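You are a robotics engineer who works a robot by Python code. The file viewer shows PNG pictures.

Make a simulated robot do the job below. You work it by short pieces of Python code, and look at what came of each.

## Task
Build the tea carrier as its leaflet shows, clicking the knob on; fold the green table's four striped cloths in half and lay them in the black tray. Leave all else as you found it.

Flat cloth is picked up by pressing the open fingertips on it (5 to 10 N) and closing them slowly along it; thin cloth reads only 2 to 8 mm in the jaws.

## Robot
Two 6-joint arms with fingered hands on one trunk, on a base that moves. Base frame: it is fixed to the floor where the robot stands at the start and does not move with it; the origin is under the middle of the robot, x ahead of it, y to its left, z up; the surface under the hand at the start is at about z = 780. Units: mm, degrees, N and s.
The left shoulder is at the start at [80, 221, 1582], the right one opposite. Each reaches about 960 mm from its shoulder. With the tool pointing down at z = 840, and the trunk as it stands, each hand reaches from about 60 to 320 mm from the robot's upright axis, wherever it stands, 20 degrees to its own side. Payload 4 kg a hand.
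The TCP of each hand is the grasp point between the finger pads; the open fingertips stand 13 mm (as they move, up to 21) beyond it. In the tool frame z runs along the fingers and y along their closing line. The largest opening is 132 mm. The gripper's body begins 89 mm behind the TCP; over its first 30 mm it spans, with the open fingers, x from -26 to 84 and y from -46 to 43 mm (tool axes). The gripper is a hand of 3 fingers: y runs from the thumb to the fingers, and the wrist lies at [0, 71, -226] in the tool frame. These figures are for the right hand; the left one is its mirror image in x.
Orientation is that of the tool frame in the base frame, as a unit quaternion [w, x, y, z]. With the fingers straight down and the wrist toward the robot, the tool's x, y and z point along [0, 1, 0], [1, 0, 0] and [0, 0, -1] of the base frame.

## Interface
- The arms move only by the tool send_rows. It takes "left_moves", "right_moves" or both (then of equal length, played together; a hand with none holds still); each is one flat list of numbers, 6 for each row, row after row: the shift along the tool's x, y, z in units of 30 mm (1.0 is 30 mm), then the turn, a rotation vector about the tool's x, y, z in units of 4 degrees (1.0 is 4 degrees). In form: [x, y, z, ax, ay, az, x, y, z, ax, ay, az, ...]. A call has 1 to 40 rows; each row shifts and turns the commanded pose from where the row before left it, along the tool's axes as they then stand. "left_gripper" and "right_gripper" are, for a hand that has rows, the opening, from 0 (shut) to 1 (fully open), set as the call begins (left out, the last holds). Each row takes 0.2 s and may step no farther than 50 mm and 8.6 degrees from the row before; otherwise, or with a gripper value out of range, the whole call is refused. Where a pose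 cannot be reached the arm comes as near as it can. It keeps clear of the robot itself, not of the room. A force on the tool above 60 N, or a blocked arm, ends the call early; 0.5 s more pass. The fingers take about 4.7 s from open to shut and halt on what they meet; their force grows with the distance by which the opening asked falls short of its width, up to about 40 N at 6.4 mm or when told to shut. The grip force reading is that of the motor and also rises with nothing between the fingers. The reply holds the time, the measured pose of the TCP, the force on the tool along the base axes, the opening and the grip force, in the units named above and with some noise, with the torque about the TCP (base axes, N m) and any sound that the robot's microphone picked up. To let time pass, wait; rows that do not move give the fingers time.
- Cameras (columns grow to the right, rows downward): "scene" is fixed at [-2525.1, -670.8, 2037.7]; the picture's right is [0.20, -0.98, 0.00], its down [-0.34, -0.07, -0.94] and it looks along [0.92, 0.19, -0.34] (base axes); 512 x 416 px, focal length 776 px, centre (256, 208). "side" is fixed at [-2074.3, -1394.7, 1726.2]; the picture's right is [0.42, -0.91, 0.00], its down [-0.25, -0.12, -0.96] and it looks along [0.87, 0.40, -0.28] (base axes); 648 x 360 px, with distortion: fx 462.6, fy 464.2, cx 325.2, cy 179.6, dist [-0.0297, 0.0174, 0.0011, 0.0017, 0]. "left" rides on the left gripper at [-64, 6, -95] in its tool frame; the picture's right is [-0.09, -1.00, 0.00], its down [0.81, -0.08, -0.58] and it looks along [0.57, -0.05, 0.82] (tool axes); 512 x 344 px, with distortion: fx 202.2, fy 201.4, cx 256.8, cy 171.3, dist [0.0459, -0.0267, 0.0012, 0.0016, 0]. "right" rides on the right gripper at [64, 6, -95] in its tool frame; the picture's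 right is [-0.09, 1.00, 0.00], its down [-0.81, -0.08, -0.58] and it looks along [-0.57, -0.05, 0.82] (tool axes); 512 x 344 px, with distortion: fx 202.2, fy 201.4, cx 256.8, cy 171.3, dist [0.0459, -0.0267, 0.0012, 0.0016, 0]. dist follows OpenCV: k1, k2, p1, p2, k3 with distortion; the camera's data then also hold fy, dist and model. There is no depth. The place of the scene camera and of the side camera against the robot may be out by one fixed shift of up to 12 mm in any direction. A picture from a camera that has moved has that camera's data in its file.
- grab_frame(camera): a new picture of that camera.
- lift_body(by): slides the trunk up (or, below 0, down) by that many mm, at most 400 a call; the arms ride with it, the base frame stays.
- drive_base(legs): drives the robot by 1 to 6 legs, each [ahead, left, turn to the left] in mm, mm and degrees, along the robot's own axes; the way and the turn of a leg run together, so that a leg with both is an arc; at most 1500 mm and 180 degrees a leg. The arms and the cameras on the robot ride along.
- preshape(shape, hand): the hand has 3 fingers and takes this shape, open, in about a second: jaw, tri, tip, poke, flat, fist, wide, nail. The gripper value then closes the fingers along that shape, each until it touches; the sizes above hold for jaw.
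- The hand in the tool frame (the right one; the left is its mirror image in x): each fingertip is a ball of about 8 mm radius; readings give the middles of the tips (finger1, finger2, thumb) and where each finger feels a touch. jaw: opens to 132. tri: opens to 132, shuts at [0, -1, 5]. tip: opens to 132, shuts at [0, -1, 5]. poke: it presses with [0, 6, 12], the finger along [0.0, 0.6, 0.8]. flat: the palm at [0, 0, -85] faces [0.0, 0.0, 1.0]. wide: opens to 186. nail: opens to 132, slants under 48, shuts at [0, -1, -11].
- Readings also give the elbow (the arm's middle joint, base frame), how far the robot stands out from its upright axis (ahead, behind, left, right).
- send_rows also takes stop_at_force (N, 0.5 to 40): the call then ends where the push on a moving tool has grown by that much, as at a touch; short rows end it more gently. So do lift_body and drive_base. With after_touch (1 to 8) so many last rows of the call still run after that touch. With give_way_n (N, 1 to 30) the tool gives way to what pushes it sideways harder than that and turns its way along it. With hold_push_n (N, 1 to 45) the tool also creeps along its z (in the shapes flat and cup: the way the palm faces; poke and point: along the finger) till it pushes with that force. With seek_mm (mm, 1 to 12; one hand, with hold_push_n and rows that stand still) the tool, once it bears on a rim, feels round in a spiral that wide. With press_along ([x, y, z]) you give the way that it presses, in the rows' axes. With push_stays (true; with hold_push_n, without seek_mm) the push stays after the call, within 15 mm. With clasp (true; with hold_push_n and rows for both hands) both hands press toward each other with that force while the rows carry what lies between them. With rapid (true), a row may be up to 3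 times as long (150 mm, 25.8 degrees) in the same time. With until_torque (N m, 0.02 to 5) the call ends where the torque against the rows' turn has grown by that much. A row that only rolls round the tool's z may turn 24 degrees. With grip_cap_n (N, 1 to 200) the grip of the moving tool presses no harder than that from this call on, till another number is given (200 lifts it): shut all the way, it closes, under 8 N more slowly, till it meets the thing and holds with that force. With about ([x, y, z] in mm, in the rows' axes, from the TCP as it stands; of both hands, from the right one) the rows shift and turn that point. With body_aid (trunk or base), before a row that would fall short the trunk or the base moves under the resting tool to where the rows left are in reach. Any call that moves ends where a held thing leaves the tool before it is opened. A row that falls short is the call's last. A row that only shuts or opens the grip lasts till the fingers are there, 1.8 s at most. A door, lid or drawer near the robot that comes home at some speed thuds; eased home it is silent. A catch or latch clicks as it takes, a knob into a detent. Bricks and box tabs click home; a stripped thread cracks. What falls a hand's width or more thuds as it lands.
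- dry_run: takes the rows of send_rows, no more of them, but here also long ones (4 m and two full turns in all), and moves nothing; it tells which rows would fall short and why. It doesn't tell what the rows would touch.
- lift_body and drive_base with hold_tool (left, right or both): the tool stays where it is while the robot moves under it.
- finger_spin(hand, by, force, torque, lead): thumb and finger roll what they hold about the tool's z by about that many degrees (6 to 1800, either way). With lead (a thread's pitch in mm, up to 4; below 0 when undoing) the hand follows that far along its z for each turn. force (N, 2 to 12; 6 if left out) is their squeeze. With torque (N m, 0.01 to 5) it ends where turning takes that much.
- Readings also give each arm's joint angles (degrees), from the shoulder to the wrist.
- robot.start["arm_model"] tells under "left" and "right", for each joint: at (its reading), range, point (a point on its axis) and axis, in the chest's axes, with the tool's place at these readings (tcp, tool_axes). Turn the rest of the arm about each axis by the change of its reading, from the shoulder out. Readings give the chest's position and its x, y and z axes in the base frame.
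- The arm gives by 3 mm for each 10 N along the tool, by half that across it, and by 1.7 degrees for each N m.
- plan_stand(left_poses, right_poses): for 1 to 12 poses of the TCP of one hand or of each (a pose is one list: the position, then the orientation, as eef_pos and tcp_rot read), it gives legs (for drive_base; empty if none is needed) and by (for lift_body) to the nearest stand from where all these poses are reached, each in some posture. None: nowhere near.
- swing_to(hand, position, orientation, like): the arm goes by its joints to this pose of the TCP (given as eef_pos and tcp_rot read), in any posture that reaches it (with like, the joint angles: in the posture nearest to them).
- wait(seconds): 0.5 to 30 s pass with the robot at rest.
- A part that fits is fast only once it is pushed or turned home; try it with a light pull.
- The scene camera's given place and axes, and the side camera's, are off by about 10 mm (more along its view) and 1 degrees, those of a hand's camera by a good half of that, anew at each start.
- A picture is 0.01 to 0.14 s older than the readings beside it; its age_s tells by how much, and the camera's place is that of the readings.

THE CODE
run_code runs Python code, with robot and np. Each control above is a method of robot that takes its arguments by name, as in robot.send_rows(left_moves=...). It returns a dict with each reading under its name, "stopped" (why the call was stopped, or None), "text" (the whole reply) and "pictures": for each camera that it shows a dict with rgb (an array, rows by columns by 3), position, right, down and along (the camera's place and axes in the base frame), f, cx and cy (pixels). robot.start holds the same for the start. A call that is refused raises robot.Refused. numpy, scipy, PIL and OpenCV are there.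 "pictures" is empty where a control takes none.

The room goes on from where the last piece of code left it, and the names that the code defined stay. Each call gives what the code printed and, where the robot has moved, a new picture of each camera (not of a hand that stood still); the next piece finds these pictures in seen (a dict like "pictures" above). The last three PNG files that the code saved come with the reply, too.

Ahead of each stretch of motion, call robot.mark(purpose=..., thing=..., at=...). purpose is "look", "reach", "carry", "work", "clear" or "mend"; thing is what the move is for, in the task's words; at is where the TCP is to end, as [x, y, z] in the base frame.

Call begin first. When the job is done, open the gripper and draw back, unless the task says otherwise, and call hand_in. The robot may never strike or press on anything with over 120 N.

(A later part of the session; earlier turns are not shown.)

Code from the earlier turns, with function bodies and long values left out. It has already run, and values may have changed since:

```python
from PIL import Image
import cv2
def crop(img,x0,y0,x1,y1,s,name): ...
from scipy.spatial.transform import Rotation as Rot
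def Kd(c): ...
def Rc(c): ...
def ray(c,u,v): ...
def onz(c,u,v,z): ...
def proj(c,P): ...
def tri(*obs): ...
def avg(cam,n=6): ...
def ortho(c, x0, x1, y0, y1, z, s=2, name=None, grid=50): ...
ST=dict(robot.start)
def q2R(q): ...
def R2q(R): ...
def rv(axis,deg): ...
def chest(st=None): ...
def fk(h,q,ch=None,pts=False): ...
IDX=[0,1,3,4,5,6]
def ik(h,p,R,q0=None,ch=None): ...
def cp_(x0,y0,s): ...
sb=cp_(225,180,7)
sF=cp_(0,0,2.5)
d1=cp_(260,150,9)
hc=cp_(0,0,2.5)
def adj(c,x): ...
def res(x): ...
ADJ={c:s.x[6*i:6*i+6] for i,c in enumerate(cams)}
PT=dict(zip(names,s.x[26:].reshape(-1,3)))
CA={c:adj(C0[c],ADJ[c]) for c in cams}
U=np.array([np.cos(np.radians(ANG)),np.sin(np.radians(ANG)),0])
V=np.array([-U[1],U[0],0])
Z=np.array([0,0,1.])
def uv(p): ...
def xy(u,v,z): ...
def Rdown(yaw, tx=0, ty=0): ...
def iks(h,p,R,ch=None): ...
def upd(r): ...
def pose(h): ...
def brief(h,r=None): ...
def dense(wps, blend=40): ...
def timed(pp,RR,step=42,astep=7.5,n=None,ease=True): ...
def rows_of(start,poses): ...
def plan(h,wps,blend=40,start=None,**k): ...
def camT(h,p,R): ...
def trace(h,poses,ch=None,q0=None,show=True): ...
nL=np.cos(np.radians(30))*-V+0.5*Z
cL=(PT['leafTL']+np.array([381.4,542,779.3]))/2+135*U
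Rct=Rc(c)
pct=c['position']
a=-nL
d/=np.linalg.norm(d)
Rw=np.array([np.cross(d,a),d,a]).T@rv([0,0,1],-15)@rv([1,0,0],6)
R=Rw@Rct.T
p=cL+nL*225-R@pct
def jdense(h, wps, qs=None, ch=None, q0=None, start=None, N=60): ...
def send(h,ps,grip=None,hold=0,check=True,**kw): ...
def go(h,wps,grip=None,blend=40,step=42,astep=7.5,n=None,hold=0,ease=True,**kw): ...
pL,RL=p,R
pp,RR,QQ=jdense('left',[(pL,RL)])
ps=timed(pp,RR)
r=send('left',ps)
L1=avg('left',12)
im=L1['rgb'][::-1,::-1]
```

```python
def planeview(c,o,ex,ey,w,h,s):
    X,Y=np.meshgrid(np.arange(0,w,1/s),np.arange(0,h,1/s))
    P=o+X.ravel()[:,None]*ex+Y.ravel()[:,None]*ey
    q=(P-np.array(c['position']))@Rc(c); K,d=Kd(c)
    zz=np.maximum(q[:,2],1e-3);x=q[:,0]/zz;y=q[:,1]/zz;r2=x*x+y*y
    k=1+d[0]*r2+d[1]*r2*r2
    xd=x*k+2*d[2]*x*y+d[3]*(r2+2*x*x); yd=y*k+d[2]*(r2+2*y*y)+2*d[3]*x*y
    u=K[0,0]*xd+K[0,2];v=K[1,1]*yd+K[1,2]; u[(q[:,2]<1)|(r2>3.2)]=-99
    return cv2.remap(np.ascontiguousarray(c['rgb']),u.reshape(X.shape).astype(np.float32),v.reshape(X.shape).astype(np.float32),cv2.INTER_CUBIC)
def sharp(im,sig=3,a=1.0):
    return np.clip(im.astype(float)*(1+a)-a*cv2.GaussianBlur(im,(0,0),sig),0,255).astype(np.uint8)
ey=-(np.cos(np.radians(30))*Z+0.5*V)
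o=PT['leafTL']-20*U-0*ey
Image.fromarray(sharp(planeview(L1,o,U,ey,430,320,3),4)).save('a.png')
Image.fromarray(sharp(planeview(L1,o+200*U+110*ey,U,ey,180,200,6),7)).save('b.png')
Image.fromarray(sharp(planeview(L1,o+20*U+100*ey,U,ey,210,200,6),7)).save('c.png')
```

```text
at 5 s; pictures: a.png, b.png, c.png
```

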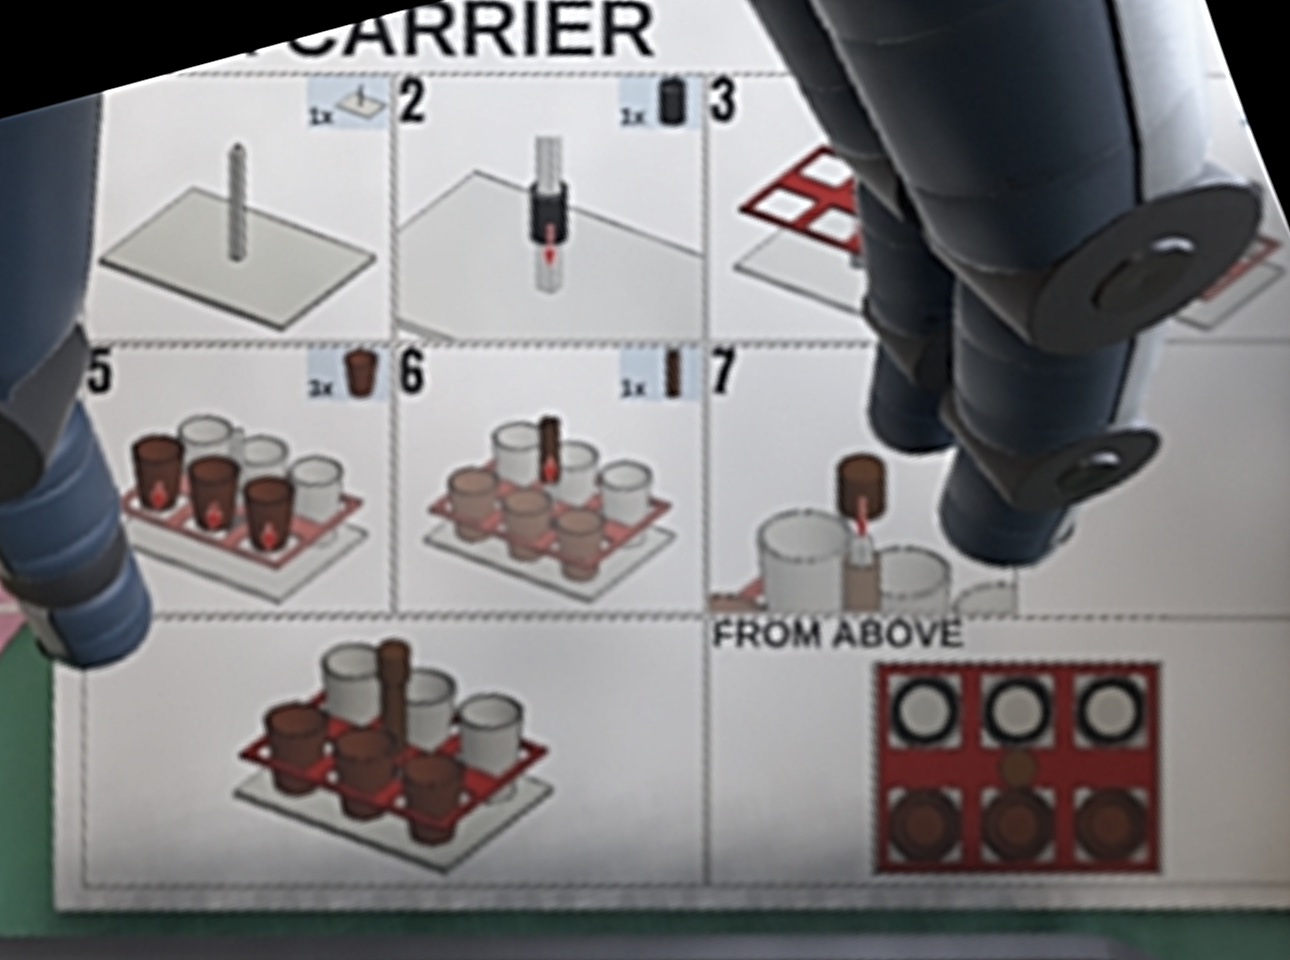

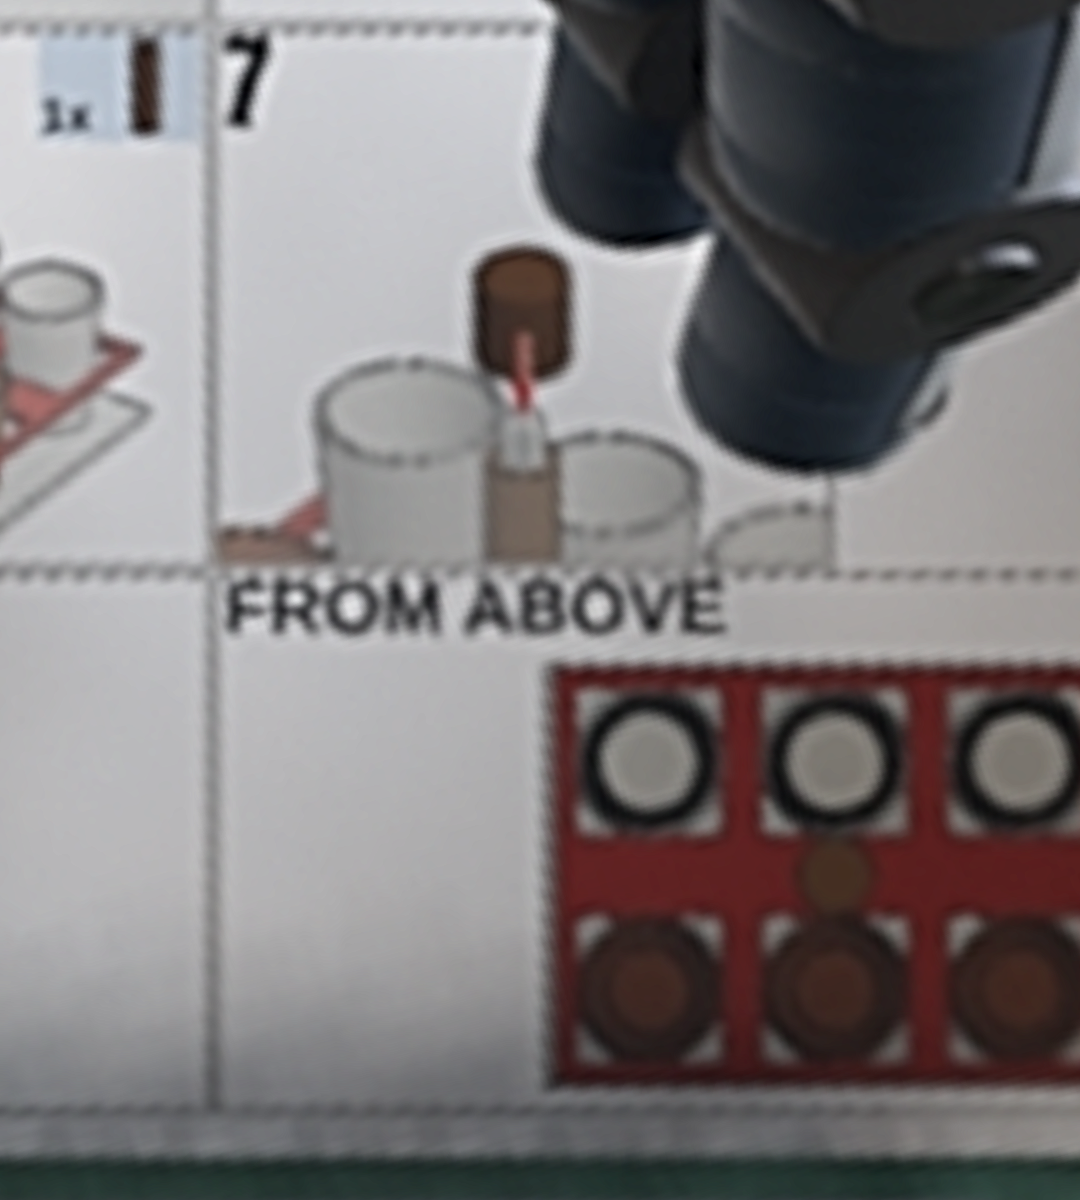

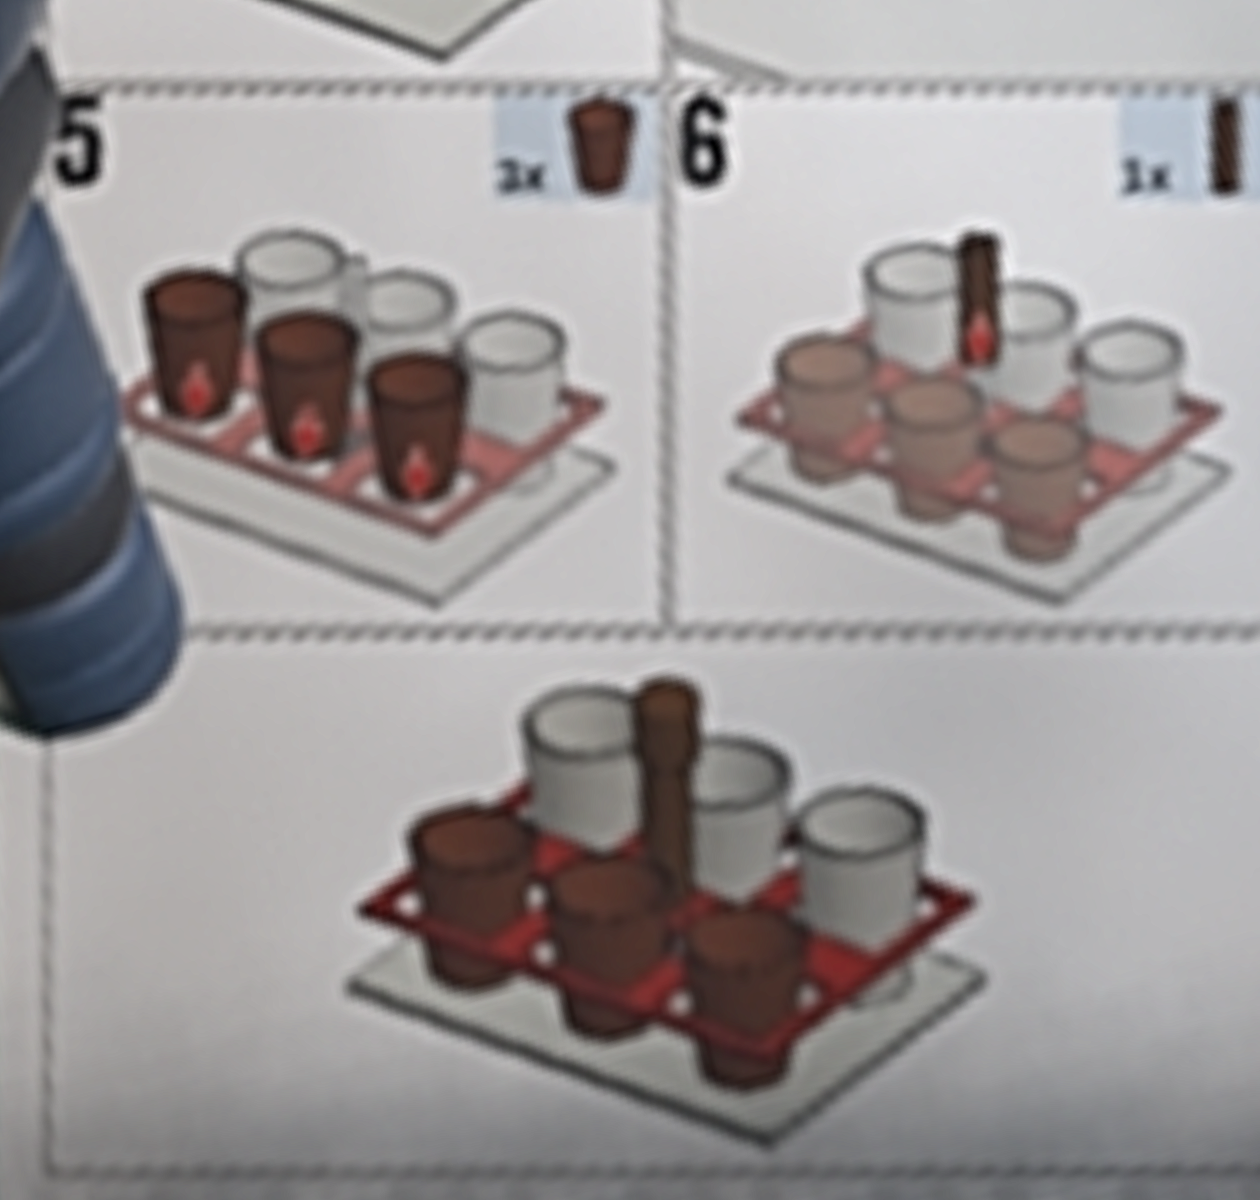

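```python
def t2(a,b): 
    P,e=tri((CA['scene'],*sb(*a)),(CA['side'],*d1(*b))); return uv(P),e
def z2(a,b,z): return uv(onz(CA['scene'],*sb(*a),z)),uv(onz(CA['side'],*d1(*b),z))
for n,a,b in [('spacer bot',(481,406),(621,451)),('cup1',(161,287),(358,337)),('cup2',(281,312),(441,362)),('cup3',(427,343),(544,388)),('w1',(224,224),(437,295)),('w2',(340,247),(517,319)),('w3',(635,367),(695,410)),('knob',(705,397),(784,448))]:
    print(n,t2(a,b))
print('bottoms')
for n,a,b in [('spacer',(481,406),(621,451)),('cup1',(161,398),(360,431)),('cup2',(280,424),(443,456)),('cup3',(427,458),(544,485)),('w3',(633,502),(694,528)),('knob',(703,452),(784,495))]:
    print(n,z2(a,b,780))
for a in [(548,257),(885,320),(795,410),(455,335)]: print('frame',uv(onz(CA['scene'],*sb(*a),790)))
for a in [(490,187),(838,241),(508,168),(636,189),(713,204),(832,220),(510,2),(658,28),(745,48),(882,72)]: print('frameR',[uv(onz(CA['right'],*hc(*a),z)) for z in (783,792)])
for a in [(341,311),(346,160)]: print('base',uv(onz(CA['left'],*hc(*a),783)))
S1={k:avg(k,16) for k in ['scene','side']}
crop(sharp(S1['scene']['rgb'],1,0.6),235,185,360,265,10,'a.png')
crop(sharp(S1['side']['rgb'],1,0.6),280,160,385,220,12,'b.png')
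```

```text
spacer bot (array([ 463.5, -141.9,  784.4]), [0.6, 0.6])
cup1 (array([387.6,  33.2, 852.9]), [0.0, 0.0])
cup2 (array([387.4, -44.9, 851. ]), [1.1, 1.1])
cup3 (array([ 385.7, -139. ,  851. ]), [0.7, 0.7])
w1 (array([472. ,  33.3, 863.7]), [0.3, 0.3])
w2 (array([470. , -44.1, 862.4]), [1.9, 1.9])
w3 (array([ 388.1, -266.4,  860.5]), [0.5, 0.5])
knob (array([ 466.9, -280.6,  815.8]), [0.3, 0.3])
bottoms
spacer (array([ 471.7, -138.4,  780. ]), array([ 475. , -132.7,  780. ]))
cup1 (array([392.3,  34.4, 780. ]), array([395.2,  40.6, 780. ]))
cup2 (array([390.5, -44.8, 780. ]), array([390.6, -41.7, 780. ]))
cup3 (array([ 385.7, -141.5,  780. ]), array([ 387.5, -136.1,  780. ]))
w3 (array([ 384. , -270.8,  780. ]), array([ 383.2, -269.1,  780. ]))
knob (array([ 470.1, -280. ,  780. ]), array([ 471.7, -277. ,  780. ]))
frame [691.2 -88.8 790. ]
frame [ 692.4 -312.7  790. ]
frame [ 532.4 -313.3  790. ]
frame [543.9 -89.4 790. ]
frameR [array([ 518.3, -323.4,  783. ]), array([ 520.6, -321.5,  792. ])]
frameR [array([ 685. , -320.9,  783. ]), array([ 681.3, -319.1,  792. ])]
frameR [array([ 526.4, -314.2,  783. ]), array([ 528.4, -312.6,  792. ])]
frameR [array([ 584.6, -313.3,  783. ]), array([ 584.5, -311.8,  792. ])]
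frameR [array([ 621.2, -314. ,  783. ]), array([ 619.8, -312.4,  792. ])]
frameR [array([ 678.5, -312.2,  783. ]), array([ 675.1, -310.7,  792. ])]
frameR [array([ 526.9, -256.4,  783. ]), array([ 528.8, -256.9,  792. ])]
frameR [array([ 584.4, -255.1,  783. ]), array([ 584.3, -255.6,  792. ])]
frameR [array([ 619.8, -255.8,  783. ]), array([ 618.4, -256.3,  792. ])]
frameR [array([ 677. , -254.8,  783. ]), array([ 673.6, -255.3,  792. ])]
base [531.2 149.6 783. ]
base [530.5  82.4 783. ]
at 5 s; pictures: a.png, b.png
```

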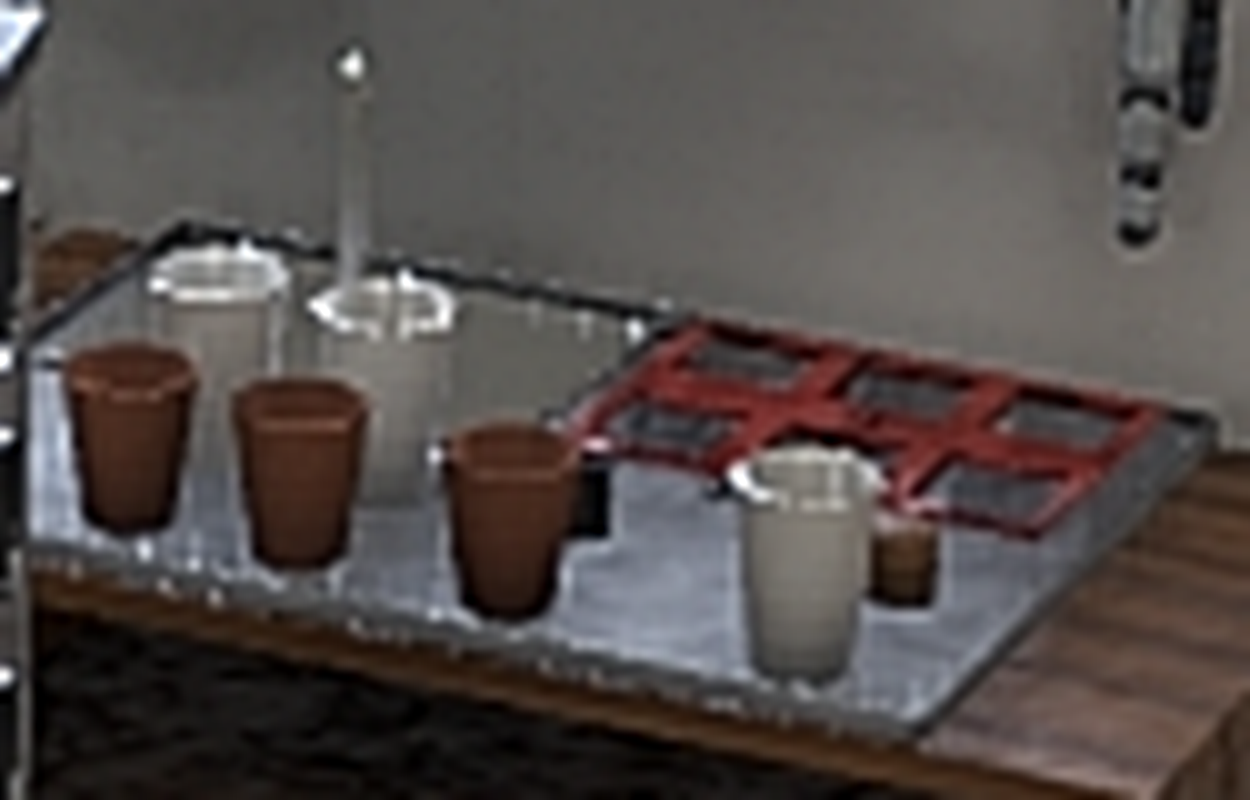

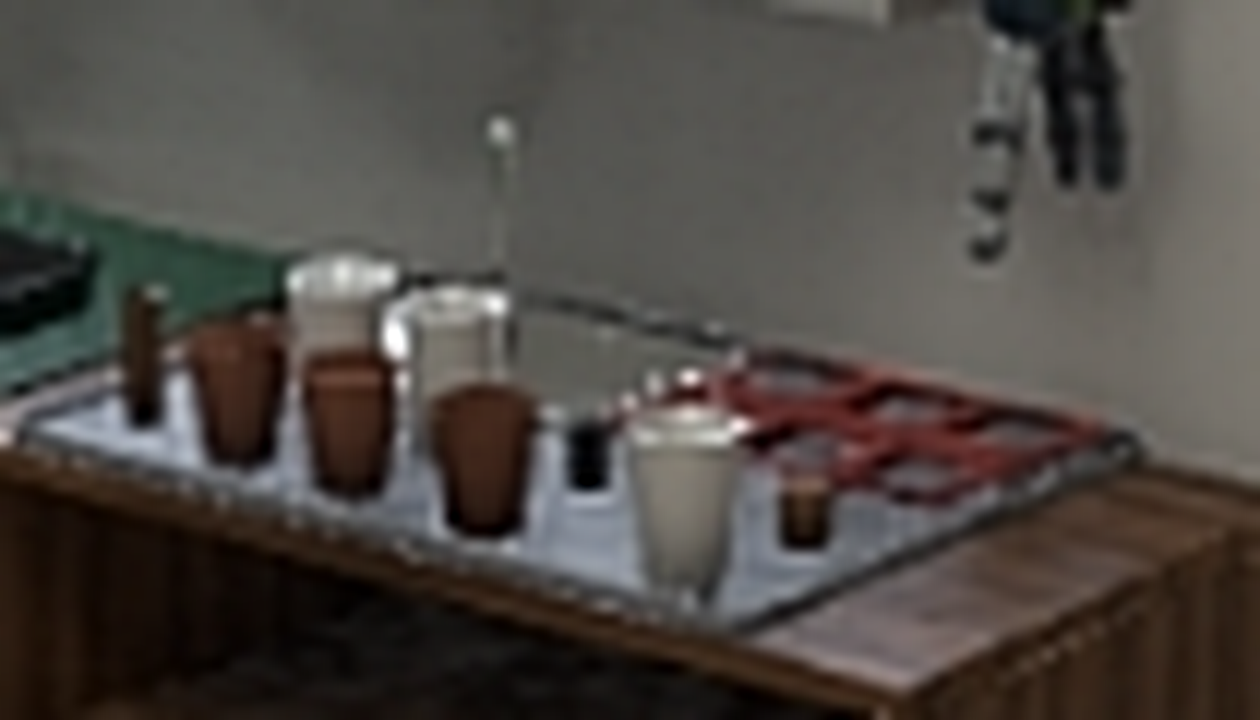

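```python
def chz(dz): 
    cp,cR=chest(); return (cp+np.array([0,0,dz]),cR)
tests=[('spacer',470,-139,810,90),('rodlow',609,36,815,90),('rodhigh',609,36,1000,90),('frame',562,-208,790,90),('frameHi',570,36,935,90),('frameLo',570,36,818,90),('tube',405,120,845,90),('knob',468,-280,808,90),('w3',388,-267,850,90),('w1',472,33,850,90),('c1',388,33,840,90),('backL',655,112,850,90),('backL135',655,112,850,135),('backL135hi',655,112,950,135),('backR45',655,-40,850,45),('backR45hi',655,-40,950,45),('backLhi',655,112,950,90)]
for dz in (-100,-140,-180,-220):
    print('dz',dz)
    for n,u,v,z,yaw in tests:
        q,e=ik('right',xy(u,v,z),Rdown(yaw),[-18,36,0,35,-33,-95,-54],chz(dz))
        print('  ',n,q[IDX].round(),'FAIL %.0f'%e if e>1 else '')
```

```text
dz -100
   spacer [ -6.  -2.  87. -38. -99. -71.] 
   rodlow [-18.  39.  27. -33. -90. -51.] 
   rodhigh [ -17.   29.   74.  -39. -115.  -75.] FAIL 29
   frame [  7.  10.  68. -40. -86. -77.] 
   frameHi [ -20.   23.   74.  -36. -115.  -67.] FAIL 10
   frameLo [-20.  28.  47. -32. -99. -54.] 
   tube [ -40.   14.   72.  -25. -115.  -42.] FAIL 15
   knob [ 17.  -6.  90. -40. -84. -89.] 
   w3 [ 15. -19. 109. -40. -89. -90.] 
   w1 [ -27.   11.   78.  -32. -114.  -55.] 
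   c1 [ -34.    1.   88.  -28. -115.  -48.] FAIL 13
   backL [-21.  51.  12. -31. -85. -45.] FAIL 29
   backL135 [-22.  44.  24. -43. -68. -81.] 
   backL135hi [-22.  35.  57. -40. -87. -98.] 
   backR45 [ -5.  50.  12. -16. -98. -23.] FAIL 7
   backR45hi [  -5.   53.   22.  -18. -115.  -28.] FAIL 27
   backLhi [ -21.   50.   30.  -32. -104.  -56.] 
dz -140
   spacer [  -6.   -3.   95.  -38. -104.  -75.] 
   rodlow [ -18.   33.   45.  -34. -100.  -57.] 
   rodhigh [ -17.   28.   80.  -41. -115.  -79.] FAIL 49
   frame [  7.   9.  77. -40. -92. -82.] 
   frameHi [ -19.   22.   81.  -38. -115.  -72.] FAIL 32
   frameLo [ -20.   25.   58.  -33. -106.  -59.] 
   tube [ -39.   11.   81.  -26. -115.  -46.] FAIL 40
   knob [ 17.  -7.  98. -40. -89. -93.] 
   w3 [ 15. -19. 116. -40. -94. -95.] 
   w1 [ -26.    9.   86.  -33. -115.  -60.] FAIL 19
   c1 [ -33.   -3.   97.  -29. -115.  -52.] FAIL 35
   backL [-21.  54.  12. -31. -90. -48.] FAIL 14
   backL135 [-22.  38.  43. -41. -78. -90.] 
   backL135hi [ -22.   35.   64.  -39.  -92. -102.] 
   backR45 [  -5.   43.   33.  -17. -112.  -27.] 
   backR45hi [  -5.   66.    2.  -17. -111.  -25.] FAIL 38
   backLhi [ -21.   47.   42.  -34. -112.  -61.] 
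dz -180
   spacer [  -6.   -3.  101.  -40. -109.  -80.] 
   rodlow [ -18.   31.   56.  -35. -107.  -62.] 
   rodhigh [ -17.   28.   86.  -44. -115.  -84.] FAIL 68
   frame [  7.   8.  85. -40. -97. -86.] 
   frameHi [ -19.   21.   87.  -40. -115.  -77.] FAIL 52
   frameLo [ -20.   24.   67.  -35. -112.  -63.] 
   tube [ -38.    7.   90.  -27. -115.  -49.] FAIL 64
   knob [ 17.  -7. 105. -40. -94. -97.] 
   w3 [ 15. -19. 122. -41. -99. -99.] 
   w1 [ -25.    7.   94.  -35. -115.  -65.] FAIL 40
   c1 [ -32.   -5.  105.  -30. -115.  -56.] FAIL 55
   backL [-21.  57.  12. -32. -95. -50.] 
   backL135 [-22.  36.  53. -40. -84. -96.] 
   backL135hi [ -22.   36.   70.  -40.  -97. -106.] 
   backR45 [  -5.   48.   29.  -18. -115.  -28.] FAIL 18
   backR45hi [  -5.   69.    2.  -17. -115.  -27.] FAIL 49
   backLhi [ -21.   49.   45.  -36. -115.  -65.] FAIL 10
dz -220
   spacer [  -6.   -3.  108.  -41. -114.  -84.] 
   rodlow [ -18.   30.   64.  -36. -113.  -67.] 
   rodhigh [ -17.   29.   91.  -47. -115.  -89.] FAIL 85
   frame [   7.    8.   92.  -41. -102.  -91.] 
   frameHi [ -19.   21.   93.  -42. -115.  -82.] FAIL 71
   frameLo [ -20.   23.   74.  -37. -115.  -68.] FAIL 12
   tube [ -38.    5.   99.  -29. -115.  -53.] FAIL 85
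   knob [  17.   -6.  111.  -41.  -99. -102.] 
   w3 [  15.  -18.  128.  -42. -105. -104.] 
   w1 [ -25.    5.  101.  -36. -115.  -69.] FAIL 60
   c1 [ -31.   -7.  112.  -31. -115.  -60.] FAIL 74
   backL [ -21.   48.   37.  -33. -108.  -58.] 
   backL135 [ -22.   35.   61.  -39.  -89. -100.] 
   backL135hi [ -22.   37.   74.  -40. -101. -110.] 
   backR45 [  -5.   58.   15.  -18. -115.  -27.] FAIL 35
   backR45hi [  -4.   71.    2.  -18. -115.  -29.] FAIL 64
   backLhi [ -21.   56.   36.  -36. -115.  -66.] FAIL 30
at 5 s; pictures: none, as the robot has not moved
```

```python
crop(S1['scene']['rgb'],290,140,380,200,14,'a.png')
crop(S1['side']['rgb'],325,135,385,175,20,'b.png')
crop(L1['rgb'],0,0,256,200,5,'c.png')
for a in [(648,412),(612,572),(632,480)]: print('wall/floor R',uv(onz(CA['right'],*hc(*a),0)),uv(onz(CA['right'],*hc(*a),80)))
for a in [(918,975),(1200,1036)]: print('scene base',uv(onz(CA['scene'],*sF(*a),0)))
```

```text
wall/floor R [ 699.4 -934.3    0. ] [ 690.3 -883.1   80. ]
wall/floor R [  686.9 -1540.1     0. ] [  678.8 -1442.3    80. ]
wall/floor R [  693.  -1157.6     0. ] [  684.4 -1089.3    80. ]
scene base [ 692.  -439.8    0. ]
scene base [ 742.3 -940.8    0. ]
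at 5 s; pictures: a.png, b.png, c.png
```

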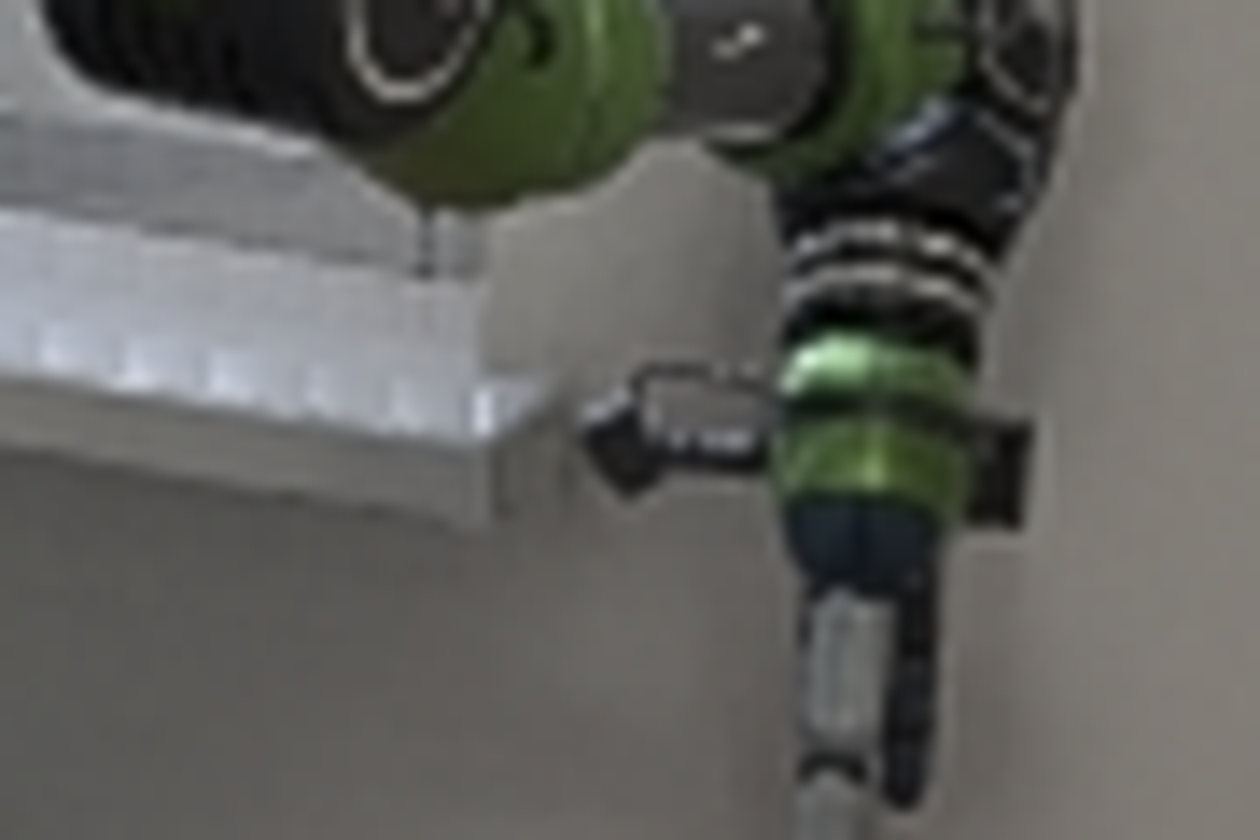

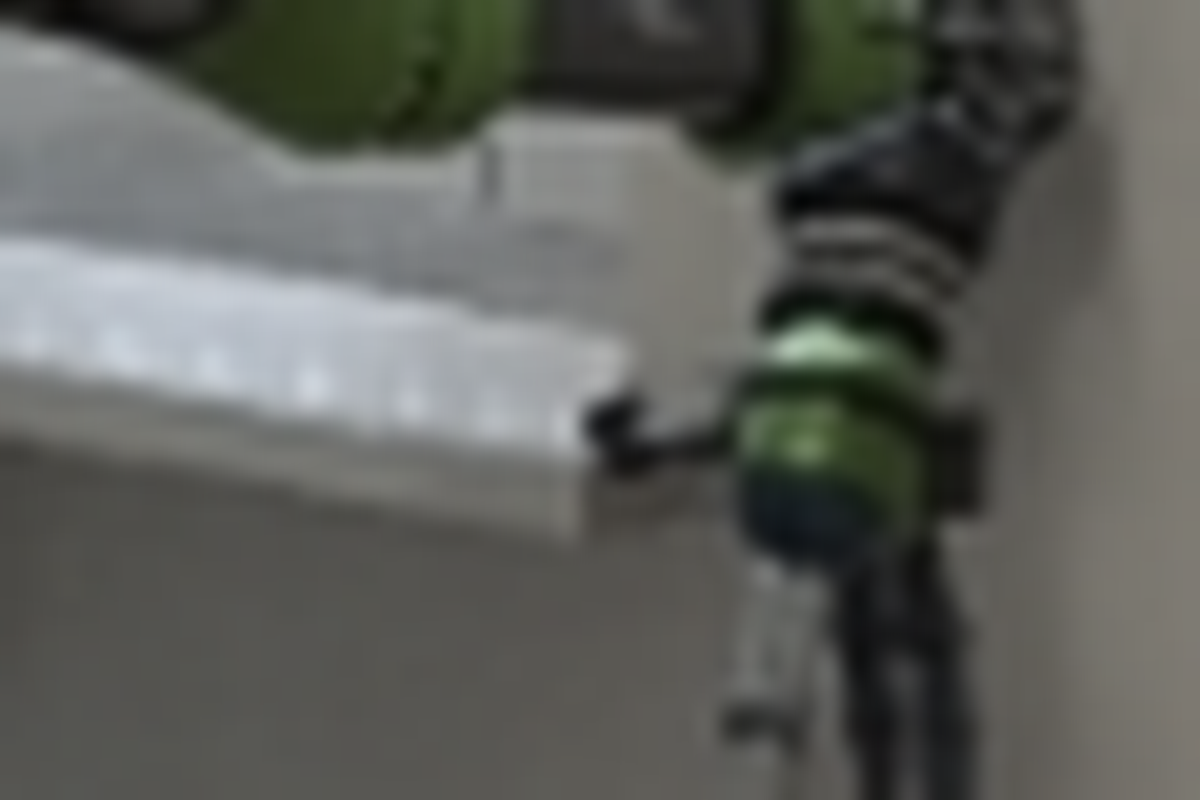

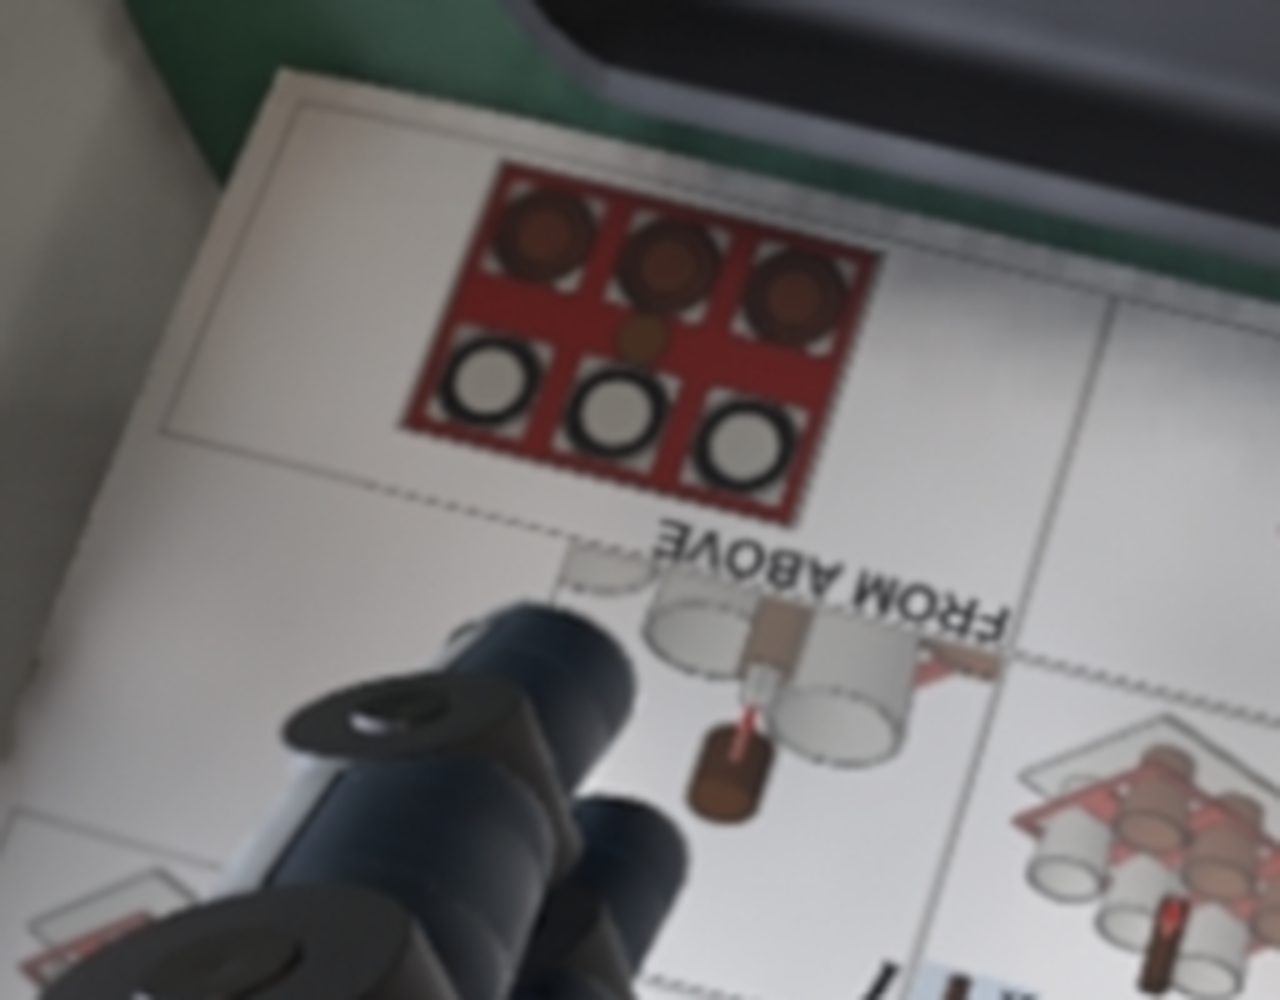

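```python
s3=cp_(290,140,14); d3=cp_(325,135,20)
def onu(c,px,u):
    o,r=ray(c,*px); return o+r*(u-o@U)/(r@U)
for n,a,b in [('top front',(485,442),(585,455)),('bottom front',(487,527),(580,542))]:
    P,e=tri((CA['scene'],*s3(*a)),(CA['side'],*d3(*b))); print(n,uv(P),e)
for uw in (700,710,720):
    Pb=onu(CA['scene'],s3(570,372),uw); print(uw,uv(Pb),uv(onz(CA['scene'],*s3(485,442),Pb[2])))
for a in [(122,0),(222,188)]: print('green back edge',uv(onz(adj(L1,ADJ['left']*0),a[0]/5-.5,a[1]/5-.5,779)))
pR,RR_=pose('right')
for n,a in [('body L',(775,450)),('body R',(972,450)),('tab TR',(1032,425)),('tab BR',(1025,528)),('cam L',(583,430)),('cam B',(630,497)),('arm T',(700,370)),('ring L',(785,290)),('ring R',(995,290)),('palm',(870,595))]:
    o,r=ray(CA['scene'],*s3(*a)); P=o+r*(pR[0]+5-o[0])/r[0]; print(n,RR_.T@(P-pR))
tests=[('spacer',470,-139,810,135,0),('rodlow',609,36,835,135,0),('rodhigh',609,36,1000,135,0),('frame',606,-206,795,180,0),('frameHi',609,36,935,180,0),('frameLo',609,36,822,180,0),('tube',405,120,845,135,0),('knob',468,-280,808,135,0),('w3',388,-267,850,135,-30),('w1',472,33,850,135,-30),('c1',388,33,840,135,0),('backL',655,112,850,135,-30),('backLhi',655,112,950,135,-30),('backR',655,-40,850,135,-30)]
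print(uv(Rdown(135,0,-30)[:,2]),uv(Rdown(135)[:,0]))
for dz in (-60,-100,-140):
    print('dz',dz)
    for n,u,v,z,yaw,ty in tests:
        q,e=ik('right',xy(u,v,z),Rdown(yaw,0,ty),[-18,36,0,35,-33,-95,-54],chz(dz))
        print('  ',n,q[IDX].round(),'FAIL %.0f'%e if e>1 else '')
```

```text
top front [ 663.4 -188.7 1023.7] [0.4, 0.4]
bottom front [ 654.9 -193.6  998.9] [0.7, 0.7]
700 [ 700.  -201.2 1037.2] [ 623.1 -203.6 1037.2]
710 [ 710.  -197.6 1033.8] [ 632.9 -199.9 1033.8]
720 [ 720.  -194.  1030.5] [ 642.6 -196.3 1030.5]
green back edge [709.1 609.6 779. ]
green back edge [708.4 657.1 779. ]
body L [  27.6    4.8 -115.4]
body R [ -29.2    4.8 -120.2]
tab TR [ -45.9    4.8 -129.2]
tab BR [-46.    4.9 -97.8]
cam L [  83.6    4.8 -116.9]
cam B [ 68.9   4.9 -97.6]
arm T [  50.7    4.8 -137.9]
ring L [  27.6    4.8 -164.1]
ring R [ -32.6    4.8 -168.9]
palm [ -2.6   4.9 -73.5]
[ 0.4  0.4 -0.9] [-0.7 -0.7  0. ]
dz -60
   spacer [  -5.   -9.   87.  -40.  -64. -102.] 
   rodlow [-19.  25.  47. -42. -69. -87.] 
   rodhigh [ -19.   21.   83.  -39.  -93. -107.] 
   frame [  14.    7.   66.   -8.  -33. -172.] FAIL 17
   frameHi [ -15.   13.   83.  -21.  -61. -146.] 
   frameLo [ -15.   17.   58.  -28.  -42. -135.] 
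   tube [-44.   8.  74. -39. -92. -74.] 
   knob [  22.  -11.   88.  -32.  -48. -127.] 
   w3 [  48.  -30.  105.   24.  -31. -172.] FAIL 13
   w1 [-29. -12.  91. -48. -58. -62.] 
   c1 [-39.  -4.  87. -39. -90. -79.] 
   backL [-20.  20.  53. -49. -48. -63.] 
   backLhi [-20.  15.  77. -40. -62. -79.] 
   backR [ -3.   7.  70. -37. -40. -86.] 
dz -100
   spacer [  -5.  -11.   95.  -38.  -70. -106.] 
   rodlow [-19.  22.  59. -40. -76. -94.] 
   rodhigh [ -19.   22.   88.  -39.  -97. -111.] 
   frame [  13.    5.   76.   -8.  -40. -172.] FAIL 19
   frameHi [ -15.   13.   89.  -20.  -67. -149.] 
   frameLo [ -15.   15.   68.  -25.  -49. -140.] 
   tube [-44.   7.  82. -39. -98. -79.] 
   knob [  22.  -13.   97.  -29.  -54. -131.] 
   w3 [  50.  -32.  112.   24.  -37. -172.] FAIL 9
   w1 [-29. -14.  99. -45. -63. -68.] 
   c1 [-39.  -5.  95. -40. -95. -83.] 
   backL [-20.  17.  64. -44. -54. -71.] 
   backLhi [-20.  15.  84. -38. -68. -84.] 
   backR [ -3.   6.  80. -33. -46. -92.] 
dz -140
   spacer [  -5.  -11.  103.  -37.  -75. -111.] 
   rodlow [-19.  21.  68. -39. -82. -98.] 
   rodhigh [ -19.   23.   92.  -40. -102. -115.] 
   frame [  13.    4.   84.   -7.  -47. -172.] FAIL 22
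   frameHi [ -15.   14.   94.  -19.  -73. -151.] 
   frameLo [ -15.   13.   77.  -22.  -56. -144.] 
   tube [ -44.    7.   89.  -40. -103.  -83.] 
   knob [  22.  -14.  104.  -27.  -60. -135.] 
   w3 [  52.  -33.  120.   24.  -43. -172.] FAIL 5
   w1 [-29. -14. 107. -43. -68. -73.] 
   c1 [ -39.   -6.  102.  -40. -100.  -88.] 
   backL [-20.  16.  73. -41. -60. -77.] 
   backLhi [-20.  16.  89. -36. -73. -88.] 
   backR [ -3.   5.  87. -30. -52. -97.]
at 5 s; pictures: none, as the robot has not moved
```

```python
BOX={'wall':([709,-2000,0],[900,2000,2500]),'sill':([635,-200,998],[720,1000,1036]),'shelf':([332,-438,0],[700,220,780]),'table':([-422,230,0],[709,1010,779]),
     'btray':([175,265,779],[560,620,815]),'leaf':([233,690,900],[640,790,1045]),'leaf2':([233,620,779],[640,790,900])}
CYL={'w1':(472,33,31,863),'w2':(470,-44,31,863),'w3':(387,-268,31,863),'c1':(390,34,29,852),'c2':(389,-45,29,852),'c3':(386,-140,29,852),'tube':(405,120,10,855),'knob':(469,-280,14,817),'rod':(609,36,7,916)}
def spheres(h,w):
    a=w/2+8; S=[]
    for x in (-12,12): S+=[(x,a,5,9,'f'),(x,a+2,-12,10,'f'),(x,a+3,-30,13,'f'),(x,(a+3+30)/2+3,-55,13,'f'),(x,30,-80,14,'f')]
    S+=[(0,-a,4,9,'t'),(0,-a-2,-12,10,'t'),(0,-a-3,-30,13,'t'),(0,-(a+3+32)/2-3,-55,13,'t'),(0,-32,-80,14,'t')]
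    S+=[(0,-18,-108,29,'body'),(0,15,-108,29,'body'),(0,-12,-130,30,'body'),(0,15,-135,31,'body'),(0,17,-165,35,'body'),(0,45,-195,38,'wrist'),(0,71,-226,45,'wrist')]
    S+=[(-34,0,-107,15,'tab'),(-34,0,-122,15,'tab'),(68,6,-113,19,'cam'),(42,6,-125,16,'cam')]
    P=np.array([s[:3] for s in S],float)
    if h=='left': P[:,0]*=-1
    return P,np.array([s[3] for s in S],float),[s[4] for s in S]
def clear(h,poses,w=None,ch=None,skip=(),arm=True,lim=40,q0=None,show=True):
    w=ST[h+'_grip_width'] if w is None else w
    P,rad,nm=spheres(h,w); best={}; q=np.array(ST[h+'_joint angles'] if q0 is None else q0,float); emax=0;Q=[]
    for i,(p,R) in enumerate(poses):
        W=p+P@R.T; r=rad; n=nm
        if arm:
            q,e=ik(h,p,R,q,ch); emax=max(emax,e); J=fk(h,q,ch,True)[2]; Q.append(q[IDX])
            A=np.array([J[3]+(J[5]-J[3])*t for t in np.linspace(0,1,7)]+[J[1]+(J[3]-J[1])*t for t in (.25,.5,.75)])
            W=np.r_[W,A]; r=np.r_[rad,[58,50,42,38,38,42,45,55,45,50]]; n=nm+['arm']*10
        W=np.c_[W@U,W@V,W[:,2]]
        for k,(lo,hi) in BOX.items():
            if k in skip: continue
            d=np.linalg.norm(np.maximum(np.maximum(np.array(lo)-W,W-np.array(hi)),0),axis=1)-r; j=d.argmin()
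            if d[j]<best.get(k,(lim,))[0]: best[k]=(round(float(d[j])),n[j],i)
        for k,(u,v,rr,zt) in CYL.items():
            if k in skip: continue
            d=np.hypot(np.maximum(np.hypot(W[:,0]-u,W[:,1]-v)-rr,0),np.maximum(W[:,2]-zt,0))-r; j=d.argmin()
            if d[j]<best.get(k,(lim,))[0]: best[k]=(round(float(d[j])),n[j],i)
    if show: print('n',len(poses),'ikerr',round(emax,1),best,('qmin',np.min(Q,0).round(),'qmax',np.max(Q,0).round()) if arm else '')
    return best,emax
RA=Rdown(115,0,-20); pA=xy(478,-185,1000)
pp,RR,QQ=jdense('right',[(pA,RA)]); psA=timed(pp,RR); clear('right',psA)
print(np.array([uv(x[0]) for x in psA]))
print(robot.dry_run(right_moves=rows_of(pose('right'),psA))['text'])
p,R=pose('left'); clear('left',[(p-80*Z,R)],ch=chz(-80))
for z in (1000,920):
    c=camT('right',xy(478,-185,z),RA); print(proj(c,[xy(470,-139,818),xy(609,36,914),xy(606,-206,790),xy(645,-195,1033),xy(520,-322,790),xy(685,-90,790)]))
```

```text
n 16 ikerr 0.0 {'wall': (9, 'wrist', 0), 'sill': (21, 'f', 5)} ('qmin', array([   5.,  -20.,   53.,  -36., -113.,  -94.]), 'qmax', array([ 27.,  27., 116., -20., -69., -32.]))
[[ 593.1 -325.9  939.9]
 [ 592.4 -311.7  932. ]
 [ 590.2 -297.6  926.2]
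 [ 586.5 -283.9  922.4]
 [ 581.3 -270.7  920.6]
 [ 574.7 -258.1  920.7]
 [ 566.9 -246.3  922.6]
 [ 558.1 -235.2  926.2]
 [ 548.3 -225.   931.5]
 [ 537.7 -215.9  938.5]
 [ 526.5 -207.7  947.2]
 [ 514.9 -200.5  957.5]
 [ 503.1 -194.5  969.4]
 [ 491.1 -189.4  983.1]
 [ 482.1 -186.3  994.4]
 [ 478.  -185.  1000. ]]
every row is in reach
right fingertips at the last pose, as now bent (base frame): [[392.0, -227.0, 992.0], [414.0, -223.0, 1000.0], [430.0, -371.0, 997.0]]
n 1 ikerr 0.0 {'btray': (32, 't', 0), 'leaf2': (2, 'f', 0)} ('qmin', array([  22.,   15.,   72.,  -30., -103.,  -29.]), 'qmax', array([  22.,   15.,   72.,  -30., -103.,  -29.]))
[[294.9  37.8]
 [357.  194.5]
 [214.1 104.2]
 [196.8 277.5]
 [122.5  12.9]
 [263.2 149.9]]
[[307.   78.8]
 [375.7 245.9]
 [208.9 140.8]
 [183.8 383.3]
 [ 91.   47.2]
 [265.2 182.5]]
at 5 s; pictures: scene, side
```

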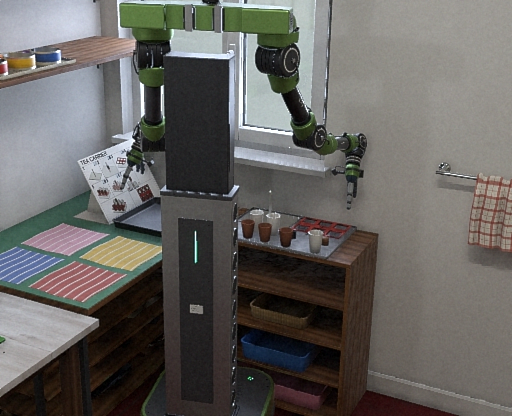

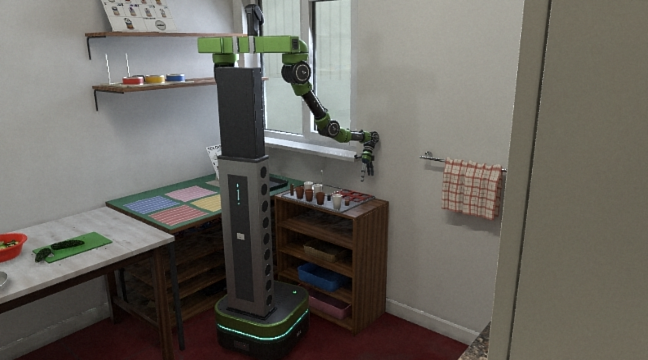

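```python
BOX['leaf2']=([233,650,850],[640,790,900]); BOX['leaf3']=([233,615,779],[640,790,850])
psS=plan('right',[(pA,RA)]); b,e=clear('right',psS)
t=robot.dry_run(right_moves=rows_of(pose('right'),psS))['text']; print(t)
ps=psS if ('short' not in t and b.get('sill',(40,))[0]>15) else psA
robot.mark(purpose='reach',thing='the black spacer of the tea carrier',at=xy(470,-139,815).tolist())
send('right',ps)
VA=avg('right',10)
crop(VA['rgb'][::-1,::-1],0,0,512,344,2.5,'a.png')
```

```text
n 15 ikerr 0.0 {'wall': (11, 'wrist', 0), 'sill': (29, 'f', 4)} ('qmin', array([   5.,  -20.,   55.,  -38., -115.,  -94.]), 'qmax', array([ 27.,  26., 116., -21., -69., -33.]))
every row is in reach
right fingertips at the last pose, as now bent (base frame): [[392.0, -227.0, 992.0], [414.0, -223.0, 1000.0], [430.0, -372.0, 997.0]]
right t 9.1 uvz [ 477.5 -184.4 1000.7] xyz [ 416.1 -298.1 1000.7] F [1.1, 0.5, -0.1] M [-0.06, 0.19, -0.06] w 131.9 gf 0.1 q [5.1, -20.8, 0.0, 116.4, -36.0, -69.2, -93.0] stop None
at 9 s; pictures: scene, right, side, a.png
```

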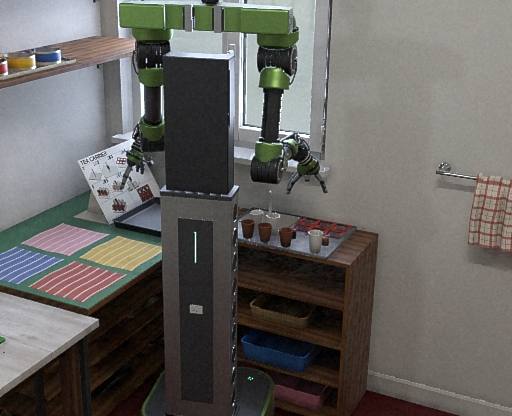

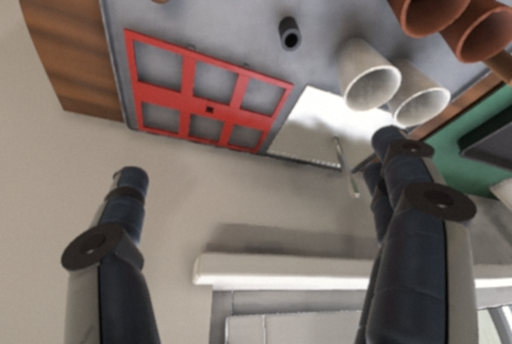

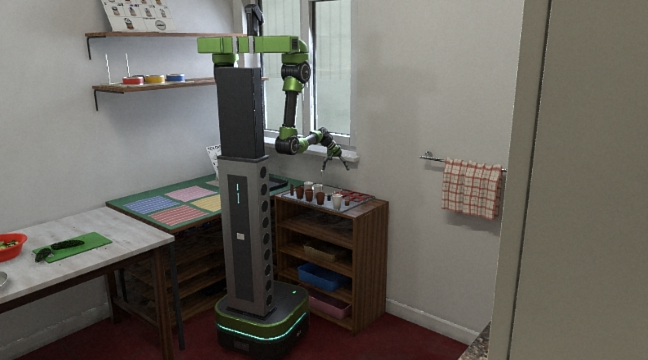

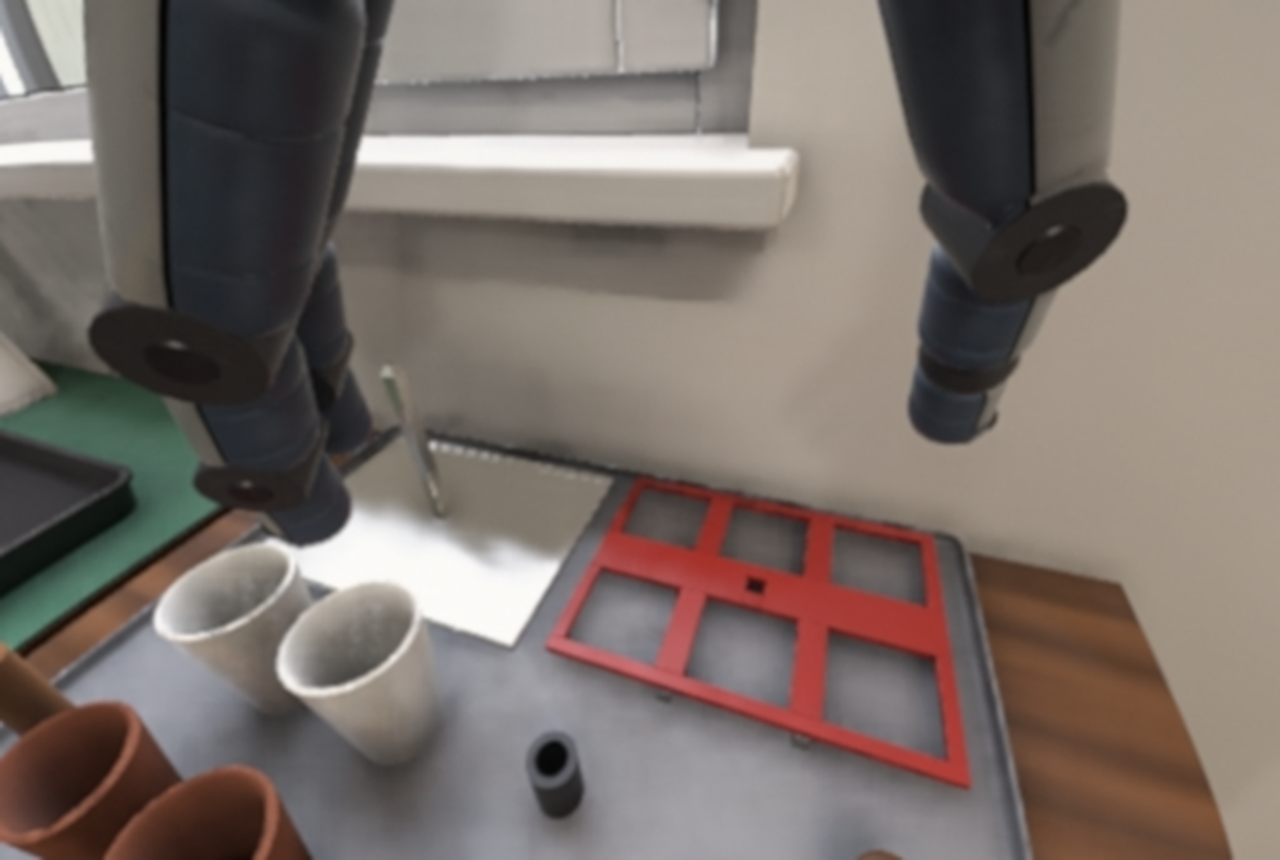

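```python
r=upd(robot.lift_body(by=-90)); brief('right'); brief('left'); print(ST['chest position'])
VB=avg('right',10); L2=avg('left',6)
crop(VB['rgb'][::-1,::-1],0,0,512,344,2.5,'a.png')
```

```text
right t 10.7 uvz [ 476.6 -185.   911.6] xyz [ 415.1 -298.4  911.6] F [1.3, 0.9, 0.5] M [-0.12, 0.26, -0.08] w 131.9 gf 0.2 q [5.2, -21.1, 0.0, 116.7, -35.9, -69.2, -93.2] stop None
left t 10.7 uvz [372.6 593.9 865.1] xyz [509.4 481.7 865.1] F [0.2, 0.5, 0.7] M [-0.13, 0.03, 0.03] w 131.9 gf 0.0 q [22.7, 15.3, 0.0, 72.7, -29.6, -103.2, -29.5] stop None
[2.7, 0.6, 1491.3]
at 11 s; pictures: scene, right, left, side, a.png
```

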